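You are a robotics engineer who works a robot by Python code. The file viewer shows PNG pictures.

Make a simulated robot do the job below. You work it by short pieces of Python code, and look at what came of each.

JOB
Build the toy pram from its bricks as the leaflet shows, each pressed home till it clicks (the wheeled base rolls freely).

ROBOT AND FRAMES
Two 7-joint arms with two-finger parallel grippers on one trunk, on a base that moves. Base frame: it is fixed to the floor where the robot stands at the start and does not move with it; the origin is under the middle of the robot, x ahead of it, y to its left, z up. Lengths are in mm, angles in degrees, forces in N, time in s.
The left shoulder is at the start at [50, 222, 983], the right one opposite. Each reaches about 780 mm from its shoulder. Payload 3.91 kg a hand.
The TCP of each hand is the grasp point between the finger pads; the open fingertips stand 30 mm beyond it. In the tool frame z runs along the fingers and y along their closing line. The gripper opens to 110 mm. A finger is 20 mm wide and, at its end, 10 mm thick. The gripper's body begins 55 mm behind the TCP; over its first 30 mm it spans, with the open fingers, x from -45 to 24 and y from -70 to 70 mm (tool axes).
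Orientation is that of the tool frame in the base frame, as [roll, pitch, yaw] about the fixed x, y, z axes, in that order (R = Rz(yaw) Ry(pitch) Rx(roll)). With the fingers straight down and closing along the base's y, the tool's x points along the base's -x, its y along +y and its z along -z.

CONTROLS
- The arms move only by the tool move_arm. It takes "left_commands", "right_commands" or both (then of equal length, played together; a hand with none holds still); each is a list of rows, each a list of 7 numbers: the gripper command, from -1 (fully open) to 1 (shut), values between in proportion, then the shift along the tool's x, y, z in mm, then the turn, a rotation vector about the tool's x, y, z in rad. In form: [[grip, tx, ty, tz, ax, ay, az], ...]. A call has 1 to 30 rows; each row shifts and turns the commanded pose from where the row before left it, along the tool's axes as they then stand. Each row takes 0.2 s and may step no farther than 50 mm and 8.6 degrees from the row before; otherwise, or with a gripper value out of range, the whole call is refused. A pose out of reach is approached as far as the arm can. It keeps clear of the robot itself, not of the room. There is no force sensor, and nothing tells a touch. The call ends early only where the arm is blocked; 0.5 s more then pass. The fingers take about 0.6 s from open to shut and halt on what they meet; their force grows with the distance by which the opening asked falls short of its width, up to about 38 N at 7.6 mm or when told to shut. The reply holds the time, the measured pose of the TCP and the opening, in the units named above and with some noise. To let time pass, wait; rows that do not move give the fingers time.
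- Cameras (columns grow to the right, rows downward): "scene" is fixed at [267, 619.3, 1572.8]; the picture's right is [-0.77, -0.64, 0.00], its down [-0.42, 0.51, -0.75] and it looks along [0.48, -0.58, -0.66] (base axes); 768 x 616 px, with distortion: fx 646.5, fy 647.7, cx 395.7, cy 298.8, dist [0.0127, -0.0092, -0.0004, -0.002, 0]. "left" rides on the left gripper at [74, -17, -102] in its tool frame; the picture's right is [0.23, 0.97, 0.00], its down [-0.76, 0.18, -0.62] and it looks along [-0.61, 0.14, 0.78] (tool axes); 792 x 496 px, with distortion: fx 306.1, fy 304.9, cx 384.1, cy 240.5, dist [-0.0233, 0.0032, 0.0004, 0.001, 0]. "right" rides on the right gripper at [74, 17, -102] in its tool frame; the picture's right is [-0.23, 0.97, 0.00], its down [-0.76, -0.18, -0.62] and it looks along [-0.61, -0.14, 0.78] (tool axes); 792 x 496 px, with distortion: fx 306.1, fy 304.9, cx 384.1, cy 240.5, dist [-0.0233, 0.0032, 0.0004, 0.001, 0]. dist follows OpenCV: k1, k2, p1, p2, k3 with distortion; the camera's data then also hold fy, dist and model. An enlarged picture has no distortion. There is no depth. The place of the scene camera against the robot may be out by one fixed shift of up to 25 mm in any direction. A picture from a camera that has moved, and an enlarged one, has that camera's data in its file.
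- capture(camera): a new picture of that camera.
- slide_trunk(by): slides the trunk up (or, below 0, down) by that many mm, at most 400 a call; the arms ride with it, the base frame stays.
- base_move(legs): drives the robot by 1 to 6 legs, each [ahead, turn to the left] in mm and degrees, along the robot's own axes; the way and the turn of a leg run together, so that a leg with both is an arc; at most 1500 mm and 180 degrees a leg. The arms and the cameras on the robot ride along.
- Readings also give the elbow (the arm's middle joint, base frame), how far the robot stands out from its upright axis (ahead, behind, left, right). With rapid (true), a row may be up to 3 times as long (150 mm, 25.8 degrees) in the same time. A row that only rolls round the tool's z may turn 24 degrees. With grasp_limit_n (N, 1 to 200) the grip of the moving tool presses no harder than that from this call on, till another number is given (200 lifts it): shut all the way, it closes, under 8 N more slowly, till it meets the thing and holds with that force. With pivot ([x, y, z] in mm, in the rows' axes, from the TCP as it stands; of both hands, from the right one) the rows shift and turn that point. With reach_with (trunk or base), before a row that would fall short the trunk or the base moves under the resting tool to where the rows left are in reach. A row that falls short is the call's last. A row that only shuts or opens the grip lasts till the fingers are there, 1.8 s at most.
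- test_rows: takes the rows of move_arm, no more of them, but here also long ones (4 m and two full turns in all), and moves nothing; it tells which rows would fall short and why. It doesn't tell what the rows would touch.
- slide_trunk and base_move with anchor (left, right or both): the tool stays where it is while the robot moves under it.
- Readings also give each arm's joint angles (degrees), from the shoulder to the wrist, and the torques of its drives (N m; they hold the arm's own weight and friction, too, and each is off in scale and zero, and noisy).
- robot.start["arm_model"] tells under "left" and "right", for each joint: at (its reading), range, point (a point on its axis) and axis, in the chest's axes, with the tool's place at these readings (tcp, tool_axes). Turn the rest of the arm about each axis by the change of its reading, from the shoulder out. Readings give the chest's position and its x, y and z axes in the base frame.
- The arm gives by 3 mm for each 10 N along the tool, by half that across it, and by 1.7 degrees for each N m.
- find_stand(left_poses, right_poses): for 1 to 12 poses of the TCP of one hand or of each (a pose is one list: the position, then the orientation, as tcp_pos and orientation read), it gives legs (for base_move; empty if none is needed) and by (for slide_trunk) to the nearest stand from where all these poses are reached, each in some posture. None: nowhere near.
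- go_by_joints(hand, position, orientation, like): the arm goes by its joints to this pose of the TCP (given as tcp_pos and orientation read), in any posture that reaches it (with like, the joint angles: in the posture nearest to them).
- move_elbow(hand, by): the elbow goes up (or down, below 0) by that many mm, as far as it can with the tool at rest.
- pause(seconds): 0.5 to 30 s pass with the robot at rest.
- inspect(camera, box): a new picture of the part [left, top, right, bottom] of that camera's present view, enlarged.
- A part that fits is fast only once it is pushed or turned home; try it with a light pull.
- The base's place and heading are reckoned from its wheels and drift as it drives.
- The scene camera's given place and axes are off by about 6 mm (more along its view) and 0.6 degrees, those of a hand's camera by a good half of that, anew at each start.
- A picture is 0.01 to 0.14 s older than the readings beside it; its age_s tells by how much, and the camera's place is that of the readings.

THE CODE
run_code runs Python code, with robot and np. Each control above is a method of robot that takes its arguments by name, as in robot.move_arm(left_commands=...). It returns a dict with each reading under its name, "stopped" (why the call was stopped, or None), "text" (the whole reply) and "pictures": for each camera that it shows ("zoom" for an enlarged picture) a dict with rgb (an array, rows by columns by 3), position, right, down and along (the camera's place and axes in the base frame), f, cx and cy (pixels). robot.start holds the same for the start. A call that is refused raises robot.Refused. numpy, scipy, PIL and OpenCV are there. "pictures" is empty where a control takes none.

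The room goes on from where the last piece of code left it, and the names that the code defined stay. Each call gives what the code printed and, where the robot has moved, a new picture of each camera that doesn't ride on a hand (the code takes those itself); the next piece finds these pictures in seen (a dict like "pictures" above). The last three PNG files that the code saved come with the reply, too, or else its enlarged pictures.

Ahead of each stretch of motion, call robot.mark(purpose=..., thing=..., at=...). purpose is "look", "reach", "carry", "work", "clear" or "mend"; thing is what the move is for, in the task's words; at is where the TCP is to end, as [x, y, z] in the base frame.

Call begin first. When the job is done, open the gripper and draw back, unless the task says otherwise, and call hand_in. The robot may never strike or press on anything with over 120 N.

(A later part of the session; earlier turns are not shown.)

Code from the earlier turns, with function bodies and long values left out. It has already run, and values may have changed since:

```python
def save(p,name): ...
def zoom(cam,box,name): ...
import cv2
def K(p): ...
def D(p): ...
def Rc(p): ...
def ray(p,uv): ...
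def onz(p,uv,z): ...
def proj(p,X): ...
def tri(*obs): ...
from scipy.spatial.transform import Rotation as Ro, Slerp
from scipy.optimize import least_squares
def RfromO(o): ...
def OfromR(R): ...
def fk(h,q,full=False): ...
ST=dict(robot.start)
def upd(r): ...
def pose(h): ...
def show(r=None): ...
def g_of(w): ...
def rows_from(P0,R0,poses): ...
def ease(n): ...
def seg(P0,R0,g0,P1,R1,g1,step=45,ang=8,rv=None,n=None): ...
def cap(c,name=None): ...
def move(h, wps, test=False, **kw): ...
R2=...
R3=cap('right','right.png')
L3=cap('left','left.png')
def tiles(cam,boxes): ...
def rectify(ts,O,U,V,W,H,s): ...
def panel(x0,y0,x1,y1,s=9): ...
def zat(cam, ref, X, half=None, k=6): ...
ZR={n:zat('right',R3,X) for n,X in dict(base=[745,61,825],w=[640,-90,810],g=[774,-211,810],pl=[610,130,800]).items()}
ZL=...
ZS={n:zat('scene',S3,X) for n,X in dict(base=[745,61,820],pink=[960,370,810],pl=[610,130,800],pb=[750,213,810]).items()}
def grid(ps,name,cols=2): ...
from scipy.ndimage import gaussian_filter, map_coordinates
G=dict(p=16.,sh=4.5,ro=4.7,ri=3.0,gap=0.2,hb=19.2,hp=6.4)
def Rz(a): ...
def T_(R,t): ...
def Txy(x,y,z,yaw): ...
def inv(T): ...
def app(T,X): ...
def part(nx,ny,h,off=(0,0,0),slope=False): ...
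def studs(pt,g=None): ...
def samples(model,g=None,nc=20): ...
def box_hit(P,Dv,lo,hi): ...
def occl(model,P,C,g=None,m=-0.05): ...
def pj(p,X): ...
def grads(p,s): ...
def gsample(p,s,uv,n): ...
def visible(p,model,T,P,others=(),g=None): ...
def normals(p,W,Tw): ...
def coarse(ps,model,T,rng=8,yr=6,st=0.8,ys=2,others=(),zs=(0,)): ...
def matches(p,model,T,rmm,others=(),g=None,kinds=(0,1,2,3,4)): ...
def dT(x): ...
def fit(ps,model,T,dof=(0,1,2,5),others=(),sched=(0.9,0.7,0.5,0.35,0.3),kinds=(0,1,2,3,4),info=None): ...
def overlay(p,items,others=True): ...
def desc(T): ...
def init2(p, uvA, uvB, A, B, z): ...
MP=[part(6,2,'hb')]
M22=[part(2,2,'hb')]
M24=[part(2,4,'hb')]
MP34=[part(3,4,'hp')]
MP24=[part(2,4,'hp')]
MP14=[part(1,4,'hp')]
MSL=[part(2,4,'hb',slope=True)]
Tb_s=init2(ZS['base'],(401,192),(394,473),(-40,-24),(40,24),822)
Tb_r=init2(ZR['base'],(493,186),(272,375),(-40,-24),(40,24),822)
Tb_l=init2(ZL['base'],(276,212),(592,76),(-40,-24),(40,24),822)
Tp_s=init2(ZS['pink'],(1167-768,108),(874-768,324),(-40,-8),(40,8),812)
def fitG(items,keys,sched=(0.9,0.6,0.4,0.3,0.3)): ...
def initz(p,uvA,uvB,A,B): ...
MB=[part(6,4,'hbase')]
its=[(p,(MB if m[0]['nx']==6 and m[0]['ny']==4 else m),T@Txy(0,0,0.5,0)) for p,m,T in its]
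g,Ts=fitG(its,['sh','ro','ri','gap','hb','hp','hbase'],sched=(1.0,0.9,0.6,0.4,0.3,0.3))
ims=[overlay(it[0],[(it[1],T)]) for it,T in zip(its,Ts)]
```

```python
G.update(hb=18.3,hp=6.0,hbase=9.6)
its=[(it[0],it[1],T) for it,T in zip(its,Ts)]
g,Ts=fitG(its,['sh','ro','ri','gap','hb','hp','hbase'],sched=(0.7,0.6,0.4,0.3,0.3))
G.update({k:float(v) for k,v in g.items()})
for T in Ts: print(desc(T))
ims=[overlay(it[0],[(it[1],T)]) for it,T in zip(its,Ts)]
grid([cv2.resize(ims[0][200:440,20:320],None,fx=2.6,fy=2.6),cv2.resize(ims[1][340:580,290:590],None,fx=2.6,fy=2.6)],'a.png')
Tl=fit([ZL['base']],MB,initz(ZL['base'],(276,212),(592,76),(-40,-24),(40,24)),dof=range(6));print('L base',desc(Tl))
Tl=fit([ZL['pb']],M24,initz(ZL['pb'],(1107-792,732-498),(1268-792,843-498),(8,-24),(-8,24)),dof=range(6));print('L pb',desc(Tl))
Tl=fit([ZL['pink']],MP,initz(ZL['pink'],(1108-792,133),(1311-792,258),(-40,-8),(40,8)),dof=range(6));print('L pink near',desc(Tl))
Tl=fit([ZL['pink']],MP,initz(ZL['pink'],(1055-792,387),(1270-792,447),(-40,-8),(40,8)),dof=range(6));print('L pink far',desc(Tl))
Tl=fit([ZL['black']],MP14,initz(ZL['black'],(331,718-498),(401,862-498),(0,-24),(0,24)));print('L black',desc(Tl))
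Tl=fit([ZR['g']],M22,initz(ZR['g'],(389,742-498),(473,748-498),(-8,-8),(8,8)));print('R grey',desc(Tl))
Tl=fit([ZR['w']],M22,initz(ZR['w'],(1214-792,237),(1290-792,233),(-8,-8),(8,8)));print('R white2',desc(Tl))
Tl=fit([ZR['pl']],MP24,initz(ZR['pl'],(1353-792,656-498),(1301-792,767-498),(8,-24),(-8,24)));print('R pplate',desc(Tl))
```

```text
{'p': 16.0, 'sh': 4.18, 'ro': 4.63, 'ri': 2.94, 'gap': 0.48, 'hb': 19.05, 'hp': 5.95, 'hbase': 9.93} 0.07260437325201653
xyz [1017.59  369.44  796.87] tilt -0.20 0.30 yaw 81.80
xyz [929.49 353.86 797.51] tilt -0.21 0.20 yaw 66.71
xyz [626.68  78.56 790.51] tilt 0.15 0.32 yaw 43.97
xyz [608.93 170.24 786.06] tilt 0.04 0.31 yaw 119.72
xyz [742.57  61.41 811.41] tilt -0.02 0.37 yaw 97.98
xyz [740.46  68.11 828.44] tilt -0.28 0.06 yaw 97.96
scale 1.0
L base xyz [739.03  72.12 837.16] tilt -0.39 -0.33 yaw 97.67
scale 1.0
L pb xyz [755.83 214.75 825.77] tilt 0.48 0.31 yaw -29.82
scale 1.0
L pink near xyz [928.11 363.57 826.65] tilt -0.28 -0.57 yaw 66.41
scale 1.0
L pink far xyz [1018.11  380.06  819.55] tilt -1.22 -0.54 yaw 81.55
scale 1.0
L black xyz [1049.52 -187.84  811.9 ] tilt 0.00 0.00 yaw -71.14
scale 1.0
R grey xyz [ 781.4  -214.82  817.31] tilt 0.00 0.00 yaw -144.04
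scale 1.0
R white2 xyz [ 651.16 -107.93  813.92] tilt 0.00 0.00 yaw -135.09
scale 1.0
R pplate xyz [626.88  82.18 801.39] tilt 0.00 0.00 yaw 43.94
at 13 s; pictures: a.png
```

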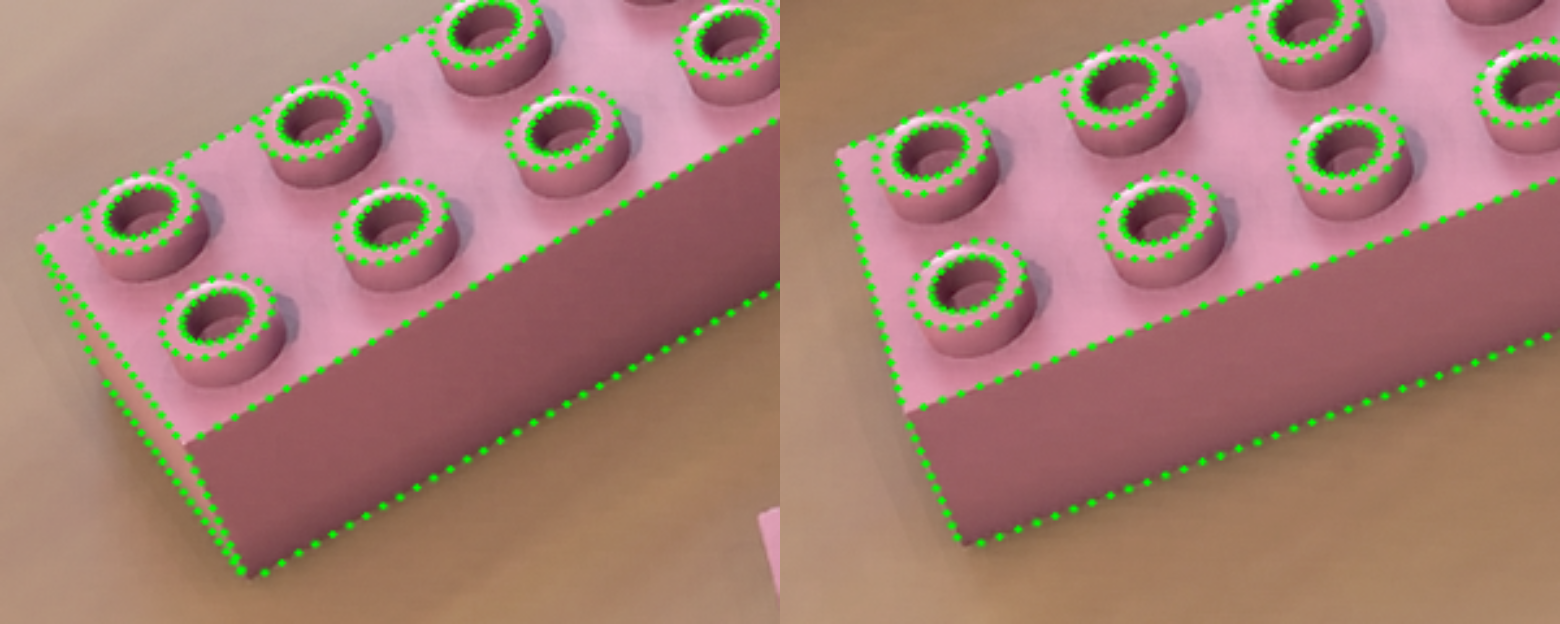

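```python
r=robot.inspect(camera='right',box=[330,200,400,250]);print(r.keys());print(r['text'])
r=robot.capture(camera='right');print(r.keys());print(r['text'])
ps=[robot.inspect(camera='right',box=[330,200,400,250])['pictures']['zoom'] for i in range(12)]
A=np.array([np.r_[p['position'],np.array(p['along'])*57.3,np.array(p['right'])*57.3] for p in ps]);print(A.std(0));print(A[:4])
print([(p['f'],p['cx'],p['cy']) for p in ps[:2]])
```

```text
dict_keys(['stopped', 'text', '9.92 times; it has an f, cx and cy of its own', 'pictures'])
9.92 times; it has an f, cx and cy of its own
dict_keys(['stopped', 'text', 'taken', 'pictures'])
taken
[0. 0. 0. 0. 0. 0. 0. 0. 0.]
[[1039.5   -28.5  1336.6   -29.12    4.35  -49.16   -5.27  -57.02   -1.92]
 [1039.5   -28.5  1336.6   -29.12    4.35  -49.16   -5.27  -57.02   -1.92]
 [1039.5   -28.5  1336.6   -29.12    4.35  -49.16   -5.27  -57.02   -1.92]
 [1039.5   -28.5  1336.6   -29.12    4.35  -49.16   -5.27  -57.02   -1.92]]
[(3035.1, 585.9, 403.7), (3035.1, 585.9, 403.7)]
at 13 s; pictures: 073_zoom.png, 074_zoom.png, 075_zoom.png
```

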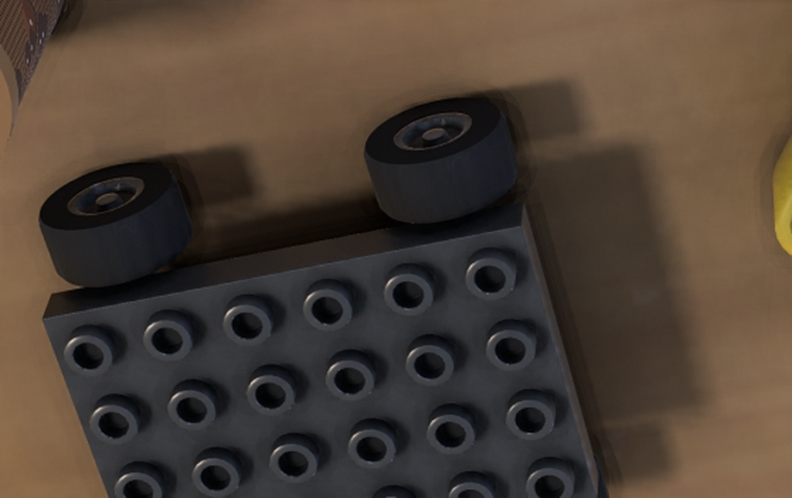

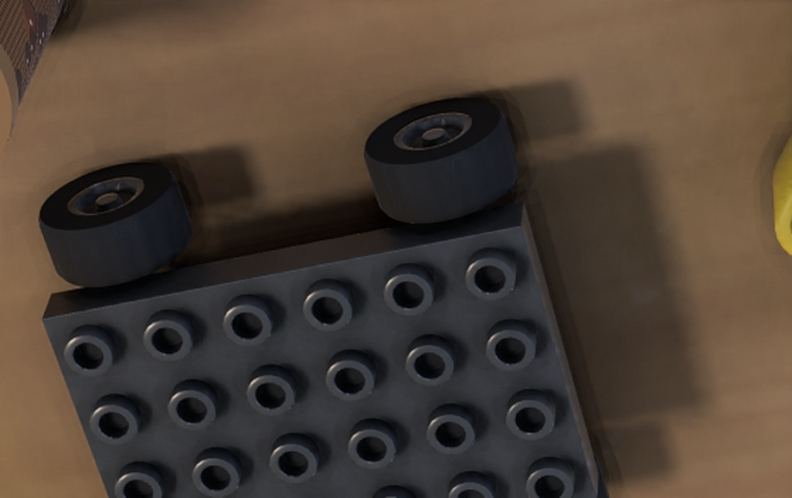

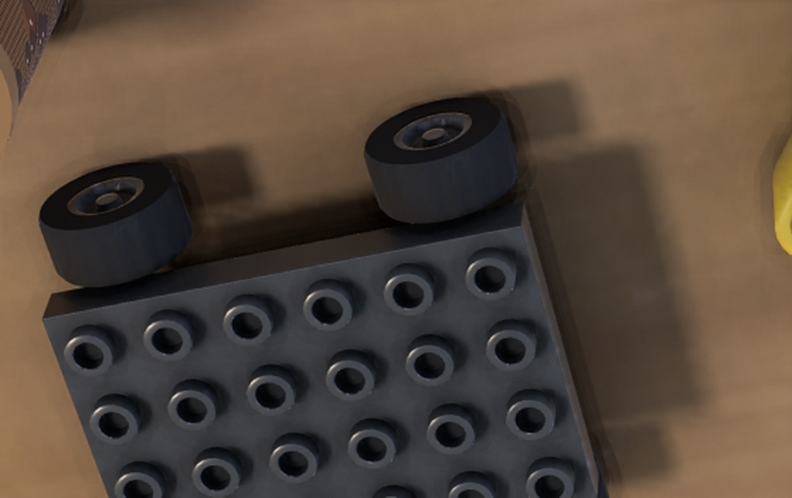

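```python
Tw1=fit([ZR['w']],M22,initz(ZR['w'],(990-792,321),(1049-792,286),(-8,-8),(8,8)));print('white1',desc(Tw1))
EST=dict(base=Txy(740.5,68,826,98),w1=Txy(628,-33,816,OfromR(Tw1[:3,:3])[2]),w2=Txy(651,-108,816,45),pplate=Txy(627,82,803,44),wplate=Txy(609,172,803,119.7),
  pb=Txy(756,214,816,7),grey=Txy(781,-215,816,36),pinkN=Txy(928,360,816,66.6),pinkF=Txy(1018,376,816,81.7),black=Txy(1049,-188,803,-71))
MOD=dict(base=MB,w1=M22,w2=M22,pplate=MP24,wplate=MP34,pb=M24,grey=M22,pinkN=MP,pinkF=MP,black=MP14,slope=MSL)
def Rdown(yaw,pitch=0): return RfromO([180,pitch,yaw])
VIEWS={'right':[],'left':[]}
VIEWS['right'].append(dict(pics=dict(base=[ZR['base']],w2=[ZR['w']],grey=[ZR['g']],pplate=[ZR['pl']],wplate=[ZR['pl']]),tcp=pose('right'),w=110,full=R3))
VIEWS['left'].append(dict(pics=dict(base=[ZL['base']],pb=[ZL['pb']],pinkN=[ZL['pink']],pinkF=[ZL['pink']],black=[ZL['black']]),tcp=pose('left'),w=110,full=L3))
w=[([770,-30,1040],Rdown(-60),g_of(80))]
print(move('right',w,test=True))
robot.mark(purpose='reach',thing='first white 2x2 brick',at=[628,-33,834])
move('right',w);show()
R4=cap('right','right.png')
```

```text
scale 1.0
white1 xyz [629.21 -34.59 814.62] tilt 0.00 0.00 yaw -101.90
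('every row is in reach', 10)
left [711.9, 278.1, 1364.2] [-179.9, 0.0, -172.2] w 110.0 q [142.4, 36.6, -102.6, 80.7, -50.6, 115.2, -131.6] elb [509.3, 431.9, 1419.3]
right [770.5, -30.8, 1038.8] [-179.8, -0.1, -60.3] w 80.0 q [122.8, 26.3, -128.7, 110.1, -67.3, 61.1, 135.9] elb [687.2, -278.1, 1360.5]
t 15.3 base [356.6, 27.1, 7.9] chest [357.4, 23.6, 1225.1] stopped None
at 15 s; pictures: scene, right.png
```

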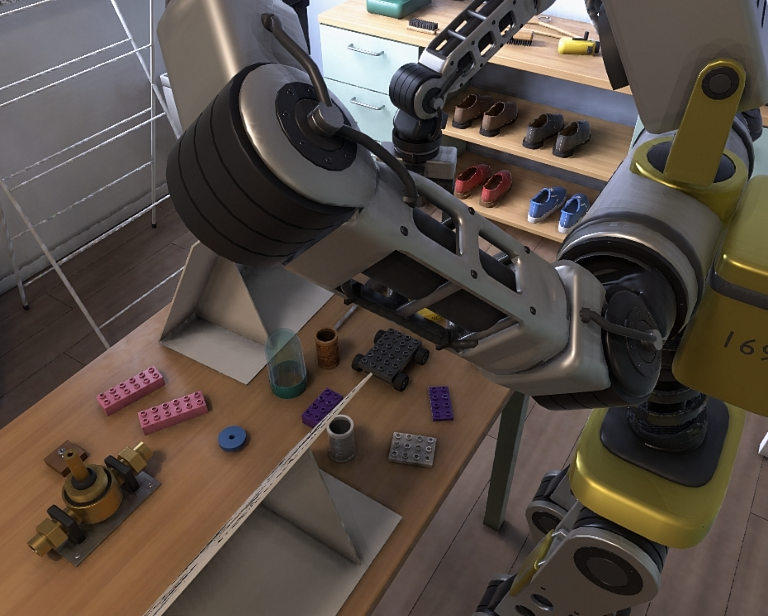

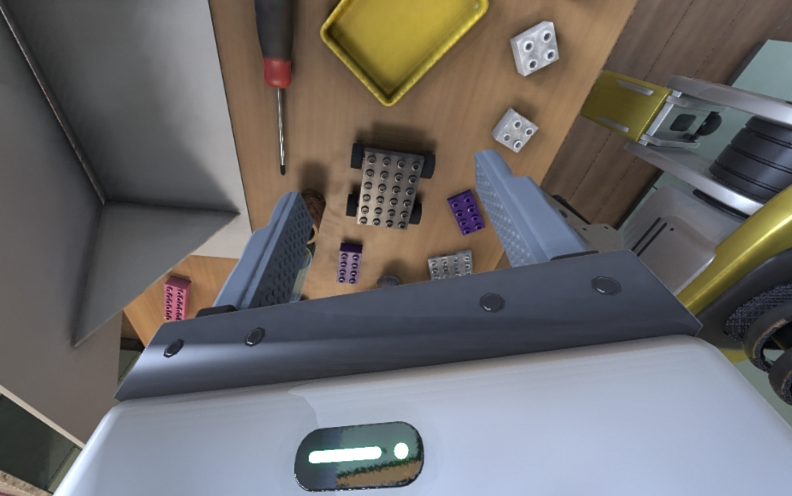

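```python
def zbox(cam,ref,model,T,mar=6,kmax=6):
    P=samples(model,nc=4)[0];uv=proj(ref,app(T,P));sc=ref['f']/np.linalg.norm(T[:3,3]-ref['position'])
    lo=uv.min(0)-mar*sc;hi=uv.max(0)+mar*sc;H,W=ref['rgb'].shape[:2];c=(lo+hi)/2
    k=min(kmax,W/(hi[0]-lo[0]),H/(hi[1]-lo[1]));k=max(k,1.05);w,h=W/k,H/k
    x0=int(np.clip(c[0]-w/2,0,W-w));y0=int(np.clip(c[1]-h/2,0,H-h))
    return robot.inspect(camera=cam,box=[x0,y0,int(x0+w),int(y0+h)])['pictures']['zoom']
def handboxes(h):
    P,R=pose(h);T=T_(R,P);w=ST[h+'_grip_width']/2
    return [(T,[-11.5,w-0.3,-60],[11.5,w+13,31]),(T,[-11.5,-w-13,-60],[11.5,-w+0.3,31]),(T,[-12,w,-60],[12,w+20,5]),(T,[-12,-w-20,-60],[12,-w,5]),(T,[-45,-72,-100],[26,72,-53])]
def view(h,names,full=None):
    full=full or cap(h);bx=handboxes(h)
    v=dict(pics={},tcp=pose(h),w=ST[h+'_grip_width'],full=full)
    for n in names:
        p=zbox(h,full,MOD[n],EST[n]);p['boxes']=bx;v['pics'][n]=[p]
    VIEWS[h].append(v);return v
v=view('right',['base','w1','w2','pplate','pb','wplate'],R4)
ims=[]
for n,ps in v['pics'].items():
    T=coarse(ps,MOD[n],EST[n],rng=6,yr=2,zs=(-4,0,4));T=fit(ps,MOD[n],T);print(n,desc(T));v.setdefault('T',{})[n]=T;ims.append(overlay(ps[0],[(MOD[n],T)]))
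grid(ims,'a.png')
def longtest(h,wps):
    P,R=pose(h);rows=rows_from(P,R,[(np.array(a,float),b,-1) for a,b in wps])
    return robot.test_rows(**{h+'_commands':rows})['text']
print(longtest('right',[([651,-108,900],Rdown(-45)),([651,-108,834],Rdown(-45)),([651,-108,900],Rdown(-45)),([738,84,900],Rdown(-82)),([738,84,862],Rdown(-82)),([738,84,900],Rdown(-82)),([629,-34,900],Rdown(-102)),([629,-34,834],Rdown(-102))]))
```

```text
base xyz [735.54  66.49 827.81] tilt 0.00 0.00 yaw 97.70
w1 xyz [624.07 -36.33 815.87] tilt 0.00 0.00 yaw -102.19
w2 xyz [ 646.52 -109.58  816.62] tilt 0.00 0.00 yaw 44.71
pplate xyz [621.73  80.94 801.24] tilt 0.00 0.00 yaw 43.87
pb xyz [752.25 209.77 813.77] tilt 0.00 0.00 yaw 7.06
wplate xyz [603.44 174.27 802.69] tilt 0.00 0.00 yaw 119.45
right hand would fall short: row 7 (row 7: joint 6, 7 at its end (1 is at the shoulder); short by 60.0 mm and 8.0 degrees; another posture of the arm reaches the last pose; with reach_with the robot looks for a place from which the rows are in reach)
at 15 s; pictures: scene, a.png
```

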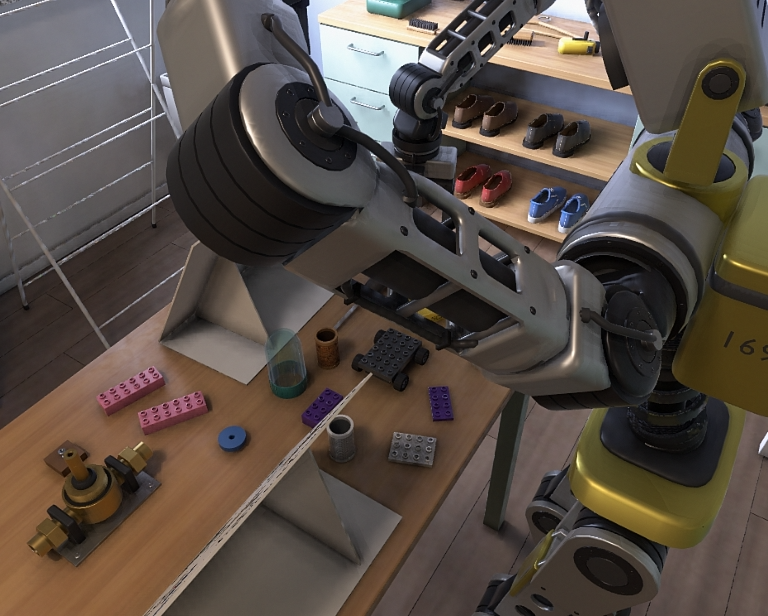

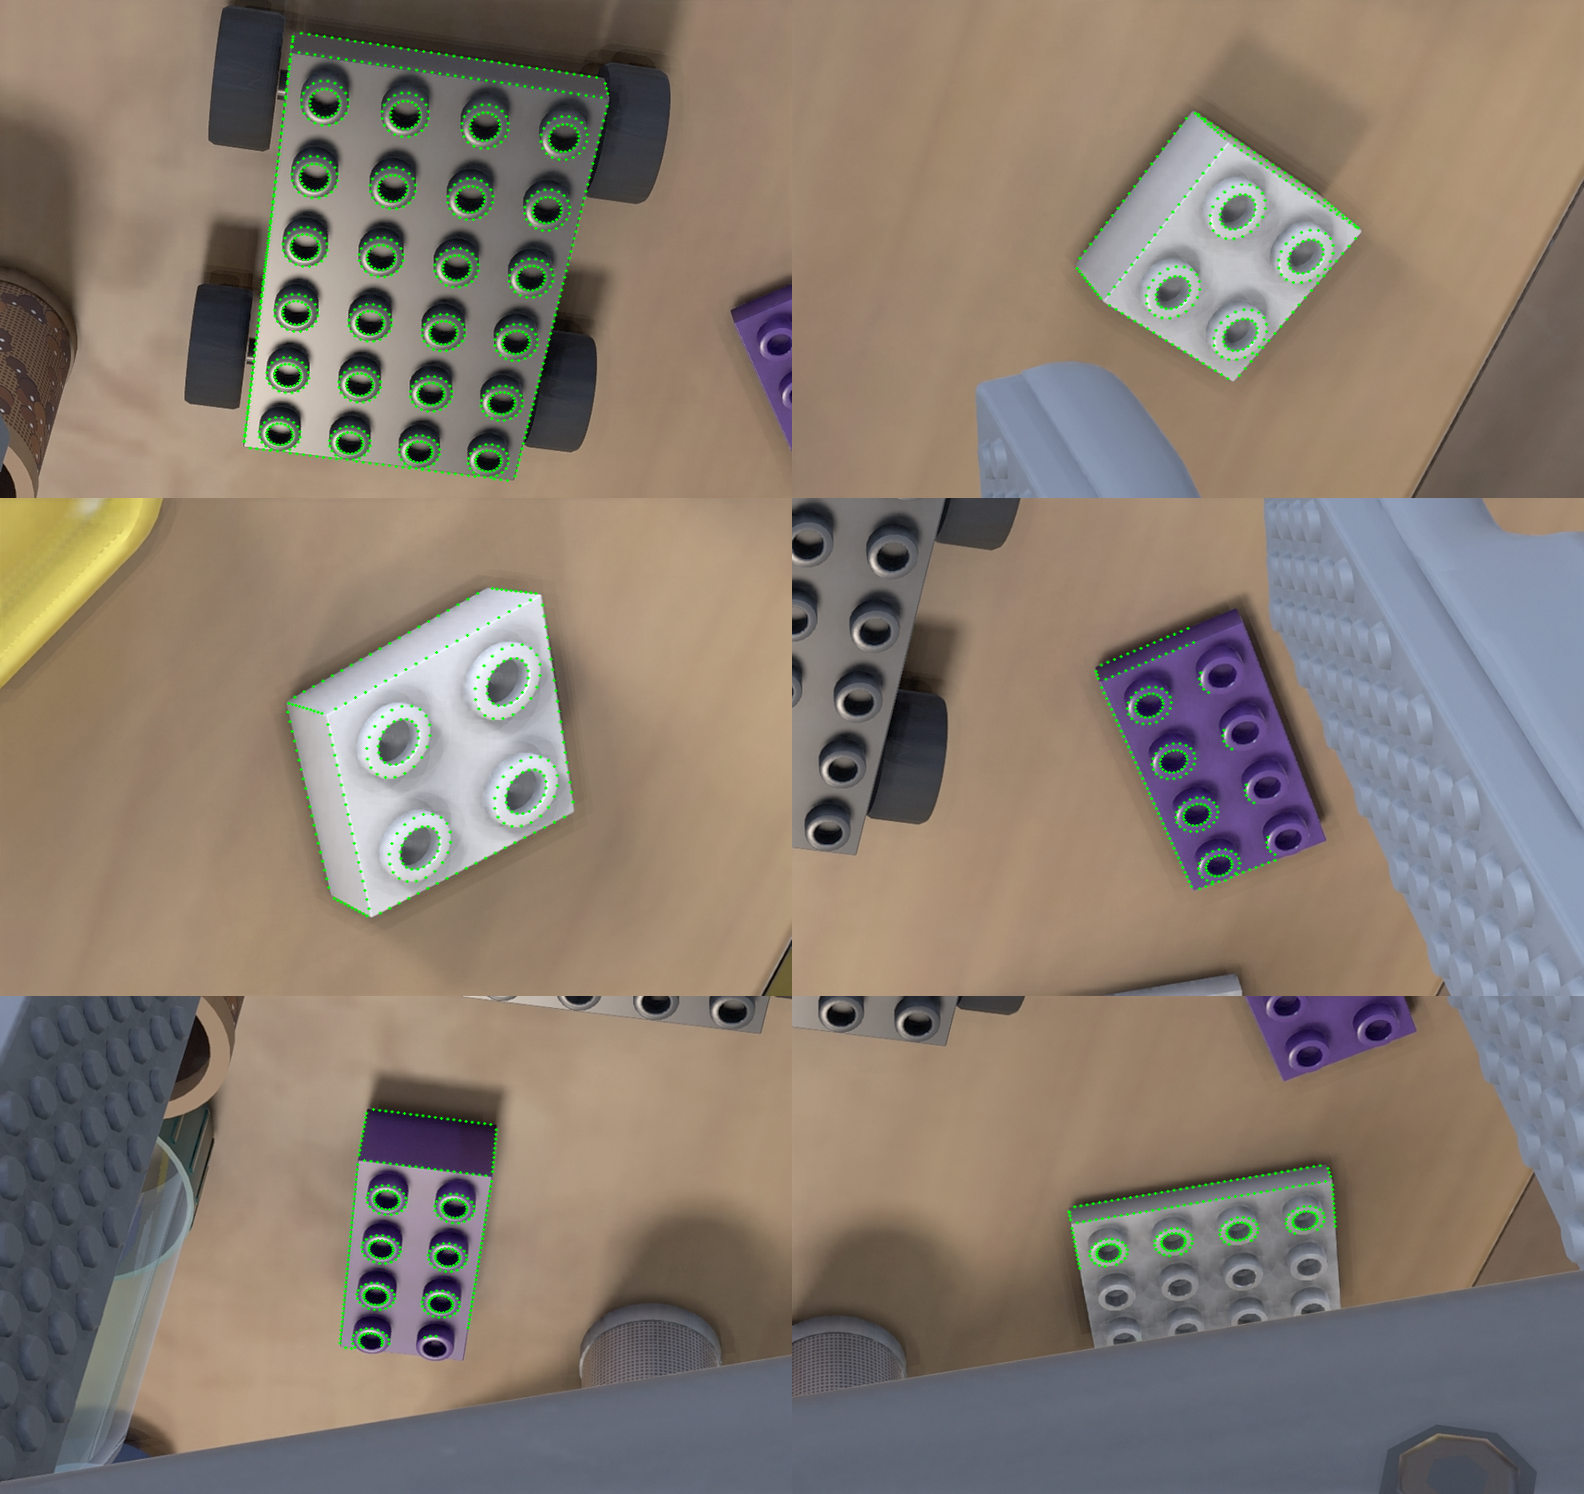

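```python
for n,T in v['T'].items(): EST[n]=T
w=[([648,-109,872],Rdown(-45.3),g_of(56))]
print(move('right',w,test=True))
robot.mark(purpose='reach',thing='first white 2x2 brick',at=[647,-109,834])
move('right',w);show()
def locate(h,names,rng=5,yr=2,zs=(-3,0,3),full=None,name='a.png',dof=(0,1,2,5)):
    v=view(h,names,full);ims=[v['full']['rgb']];v['T']={}
    for n,ps in v['pics'].items():
        ps=[corr(h,p) for p in ps]
        try:
            T=coarse(ps,MOD[n],EST[n],rng=rng,yr=yr,zs=zs);info={};T=fit(ps,MOD[n],T,dof=dof,info=info)
            print(n,desc(T),'n',info['n'],'rms %.3f'%info['rms']);v['T'][n]=T;ims.append(overlay(ps[0],[(MOD[n],T)]))
        except Exception as e: print(n,'failed',e);ims.append(ps[0]['rgb'])
    grid(ims,name);return v
CAL={'right':np.zeros(7),'left':np.zeros(7),'scene':np.zeros(7)}
def corr(h,p,c=None,dv=None):
    c=CAL[h] if c is None else c
    if dv is not None: c=c+np.r_[dv,0]
    for s in (1.0,): 
        if 'dist' not in p: grads(p,s)
    q=dict(p);R=Rc(p);q['position']=p['position']+R.T@c[:3]
    R2=Ro.from_rotvec(np.radians(c[3:6])).as_matrix().T@R
    q['right'],q['down'],q['along']=R2;q['_R']=R2;q['f']=p['f']*(1+c[6]/100)
    if 'fy' in p: q['fy']=p['fy']*(1+c[6]/100)
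    return q
v=locate('right',['w2','w1','wplate'])
```

```text
('every row is in reach', 6)
left [712.0, 278.2, 1364.3] [-179.9, 0.0, -172.2] w 110.0 q [142.8, 36.1, -102.7, 79.7, -50.4, 115.7, -131.9] elb [509.5, 427.7, 1416.6]
right [645.7, -111.8, 874.2] [-180.0, -0.1, -45.1] w 55.7 q [84.9, 48.4, -123.6, 132.9, -119.9, 66.2, 144.9] elb [670.9, -370.7, 1193.6]
t 17.1 base [356.6, 27.1, 7.9] chest [357.4, 24.3, 1220.1] stopped None
w2 xyz [ 650.4  -108.58  814.35] tilt 0.00 0.00 yaw 43.81 n 30 rms 0.057
w1 xyz [624.96 -35.98 814.9 ] tilt 0.00 0.00 yaw -101.91 n 252 rms 0.065
wplate failed need at least one array to concatenate
at 17 s; pictures: scene, a.png
```

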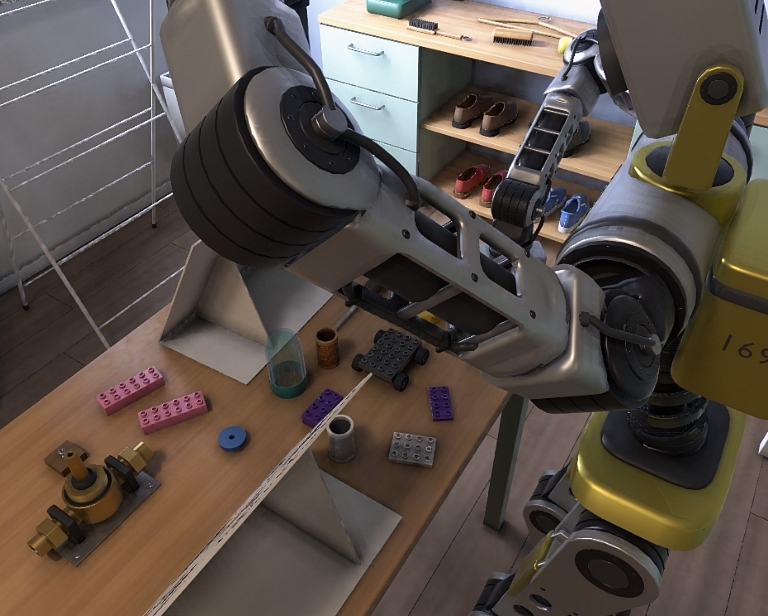

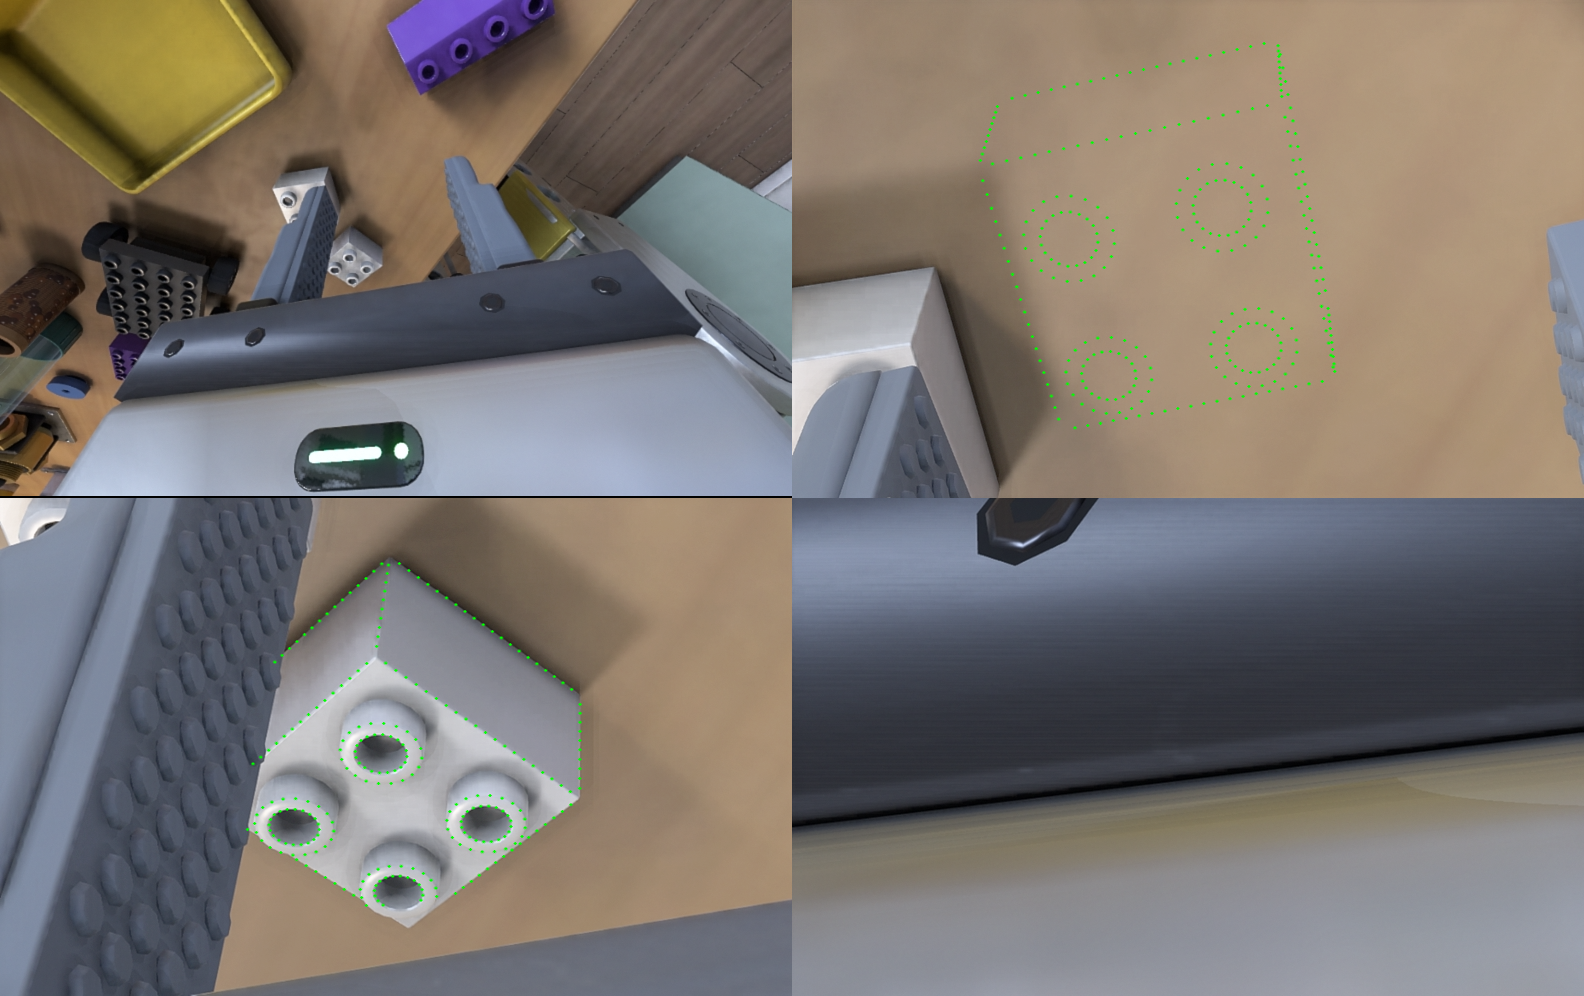

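```python
R5=v['full']
print(onz(R5,(288,201),820))
p=robot.inspect(camera='right',box=[240,155,372,238])['pictures']['zoom'];p['boxes']=handboxes('right')
c=onz(R5,(288,201),820.2);T=Txy(*(c-Rz(44.7)@np.array([8,-8,0]))[:2],816,44.7)
T=coarse([p],M22,T,rng=4,yr=12,zs=(-3,0,3));T=fit([p],M22,T,dof=range(6));print(desc(T))
ims=[overlay(p,[(M22,T)])]
Tw2b=T
print('slope studs now',onz(R5,(428,73),820),onz(R5,(534,6),820),' before',onz(R2,(408,60),820),onz(R2,(438,68),820))
print('tray corner now',onz(R5,(131,192),817),' before',onz(R4,(389,104),817))
ims.append(robot.inspect(camera='right',box=[200,0,600,250])['pictures']['zoom']['rgb'])
ims.append(robot.inspect(camera='scene',box=[420,240,600,390])['pictures']['zoom']['rgb'])
ims.append(cap('left')['rgb'])
grid(ims,'a.png')
print(ST['right_joint torques'])
```

```text
[683.14 -67.28 820.  ]
xyz [671.97 -65.45 815.06] tilt -0.10 0.19 yaw 40.76
slope studs now [ 653.78 -164.68  820.  ] [ 632.15 -207.25  820.  ]  before [ 662.86 -163.14  820.  ] [ 642.84 -204.09  820.  ]
tray corner now [765.48 -21.94 817.  ]  before [762.57 -26.22 817.  ]
[7.49, 1.52, 2.68, 3.15, -0.03, -0.17, 0.24]
at 17 s; pictures: a.png
```

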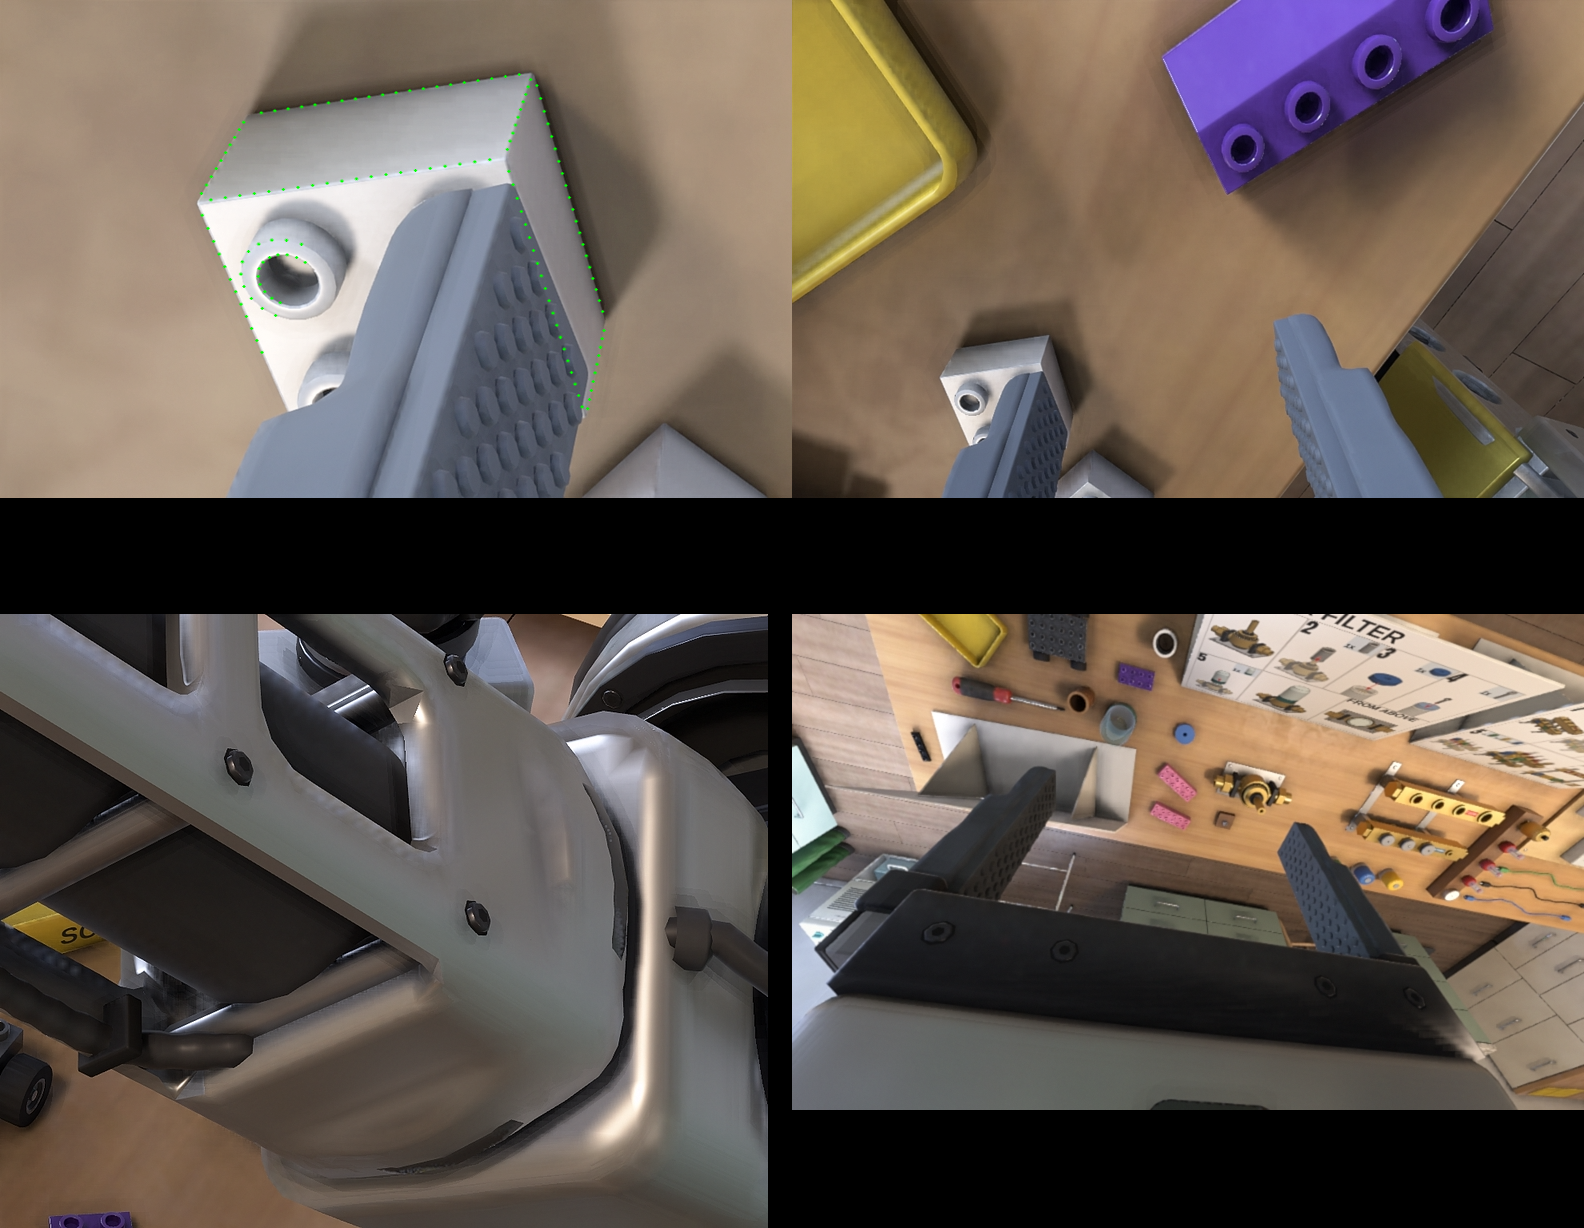

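```python
print('tray edge',onz(R5,(131,192),817),onz(R5,(290,82),817))
EST['w2']=Txy(672,-65.5,815.5,40.8)
for vv in VIEWS['right'][:2]:
    vv['pics']['w2old']=vv['pics'].pop('w2')
    if 'T' in vv: vv['T']['w2old']=vv['T'].pop('w2')
MOD['w2old']=M22;EST['w2old']=Txy(646.5,-109.6,816,44.7)
v['pics']={'w1':v['pics']['w1'],'w2':[p]};v['T']={'w1':v['T']['w1'],'w2':Tw2b}
robot.mark(purpose='reach',thing='first white 2x2 brick',at=[672,-65.5,834])
move('right',[([672,-65.5,868],Rdown(-49.2),g_of(56),dict(n=4))]);show()
v=locate('right',['w2','w1','base'])
```

```text
tray edge [765.48 -21.94 817.  ] [ 705.97 -127.48  817.  ]
left [711.9, 278.1, 1364.2] [-179.9, 0.0, -172.2] w 110.0 q [142.8, 36.2, -102.7, 79.7, -50.4, 115.7, -131.9] elb [509.5, 427.7, 1416.6]
right [672.4, -61.2, 867.6] [179.7, -0.1, -49.4] w 55.7 q [82.3, 37.6, -117.7, 123.2, -114.2, 67.4, 149.1] elb [701.0, -321.7, 1177.0]
t 18.4 base [356.6, 27.1, 7.9] chest [357.3, 24.1, 1220.1] stopped None
w2 xyz [673.54 -59.35 816.67] tilt 0.00 0.00 yaw 38.93 n 184 rms 0.088
w1 xyz [625.02 -36.63 816.32] tilt 0.00 0.00 yaw -101.92 n 250 rms 0.055
base xyz [736.33  66.19 829.39] tilt 0.00 0.00 yaw 98.07 n 517 rms 0.108
at 18 s; pictures: scene, a.png
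```

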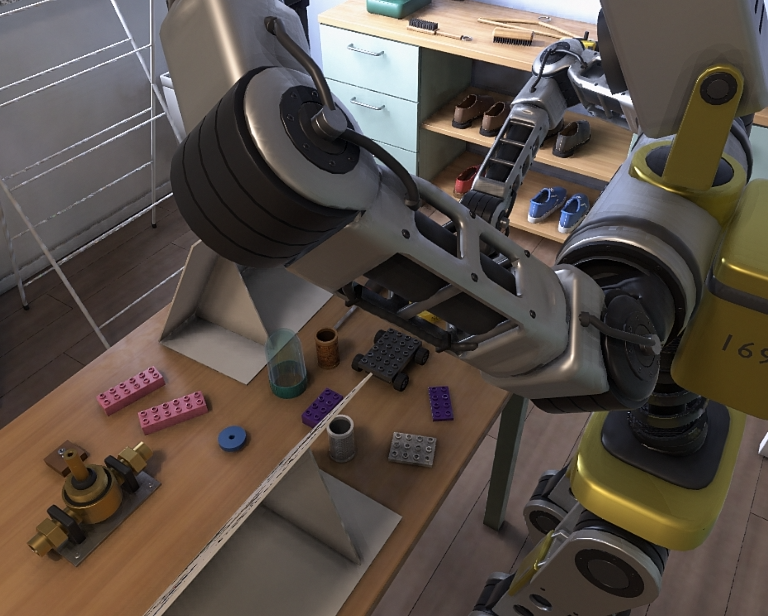

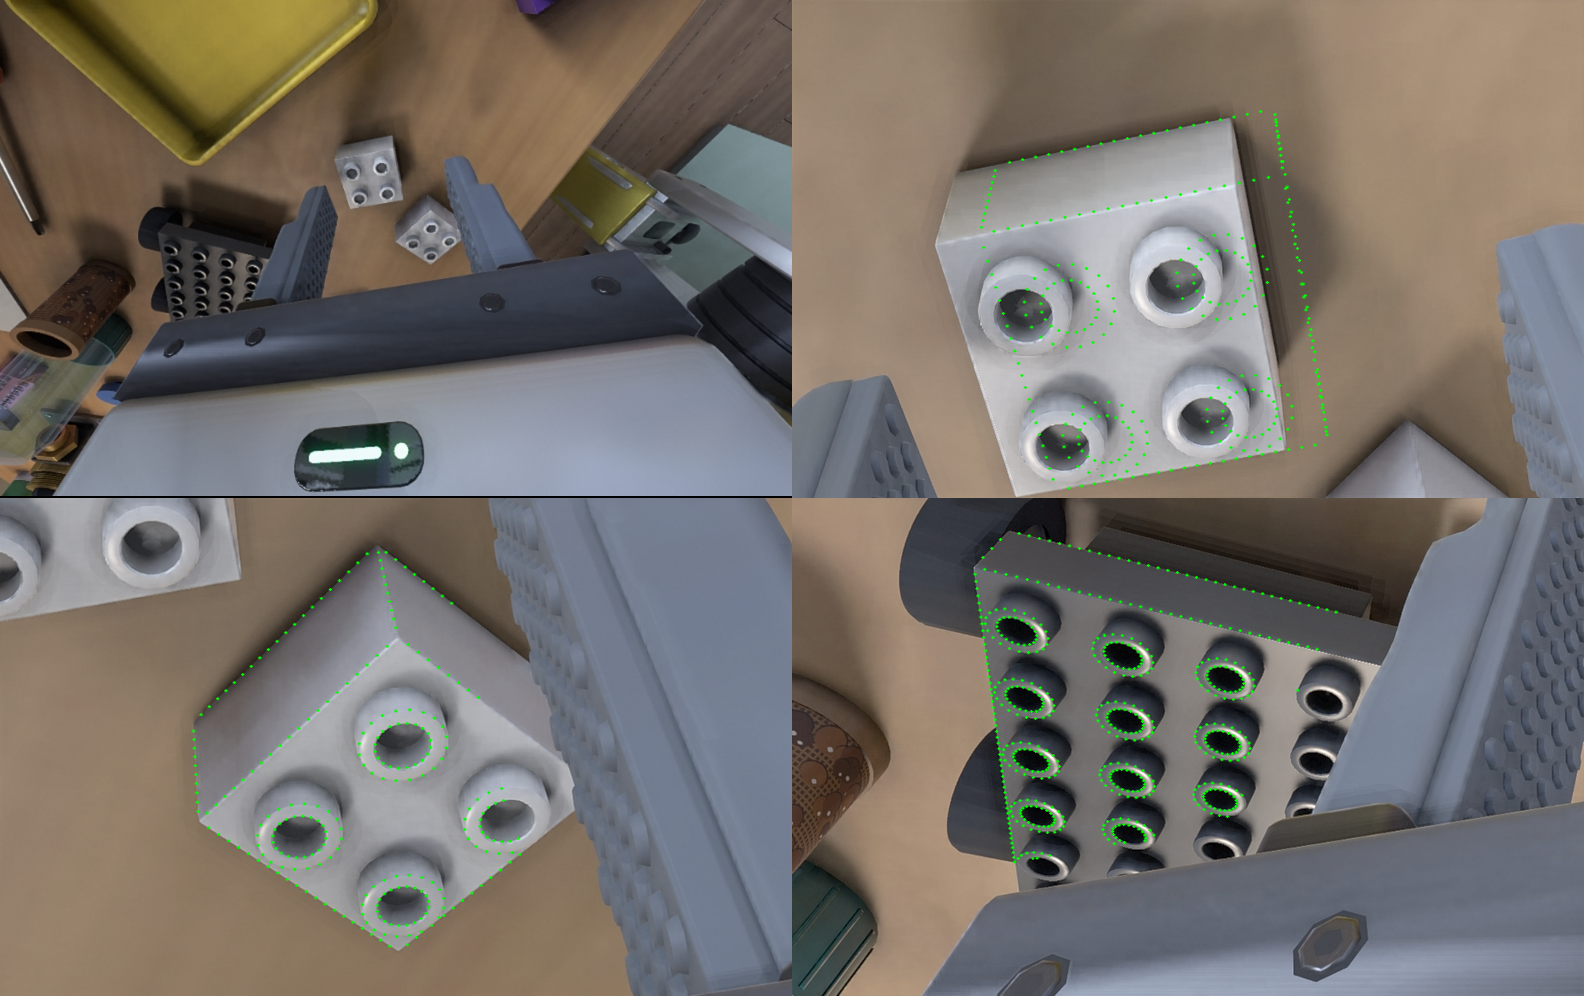

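```python
ps=[corr('right',p) for p in v['pics']['w2']]
T=coarse(ps,M22,v['T']['w2'],rng=10,yr=6);T=fit(ps,M22,T);print('before',desc(T));EST['w2']=T
v['pics'].pop('w2');v['T'].pop('w2');VIEWS['right'][2]['pics'].pop('w2');VIEWS['right'][2]['T'].pop('w2')
upd(robot.pause(seconds=0.5));show()
v=locate('right',['w2','w1','base'])
```

```text
before xyz [677.29 -56.36 816.81] tilt 0.00 0.00 yaw 39.03
left [712.0, 278.2, 1364.2] [-179.9, 0.0, -172.2] w 110.0 q [142.8, 36.2, -102.7, 79.7, -50.4, 115.7, -131.9] elb [509.5, 427.7, 1416.6]
right [672.4, -61.1, 867.6] [179.8, -0.2, -49.2] w 55.7 q [82.3, 37.6, -117.7, 123.2, -114.2, 67.4, 149.1] elb [699.2, -326.6, 1176.5]
t 18.9 base [356.6, 27.1, 7.9] chest [357.4, 24.2, 1220.1] stopped None
w2 xyz [677.22 -56.8  817.07] tilt 0.00 0.00 yaw 39.01 n 308 rms 0.075
w1 xyz [624.94 -37.02 816.54] tilt 0.00 0.00 yaw -101.92 n 245 rms 0.054
base xyz [736.33  65.79 829.54] tilt 0.00 0.00 yaw 98.06 n 525 rms 0.107
at 19 s; pictures: scene, a.png
```

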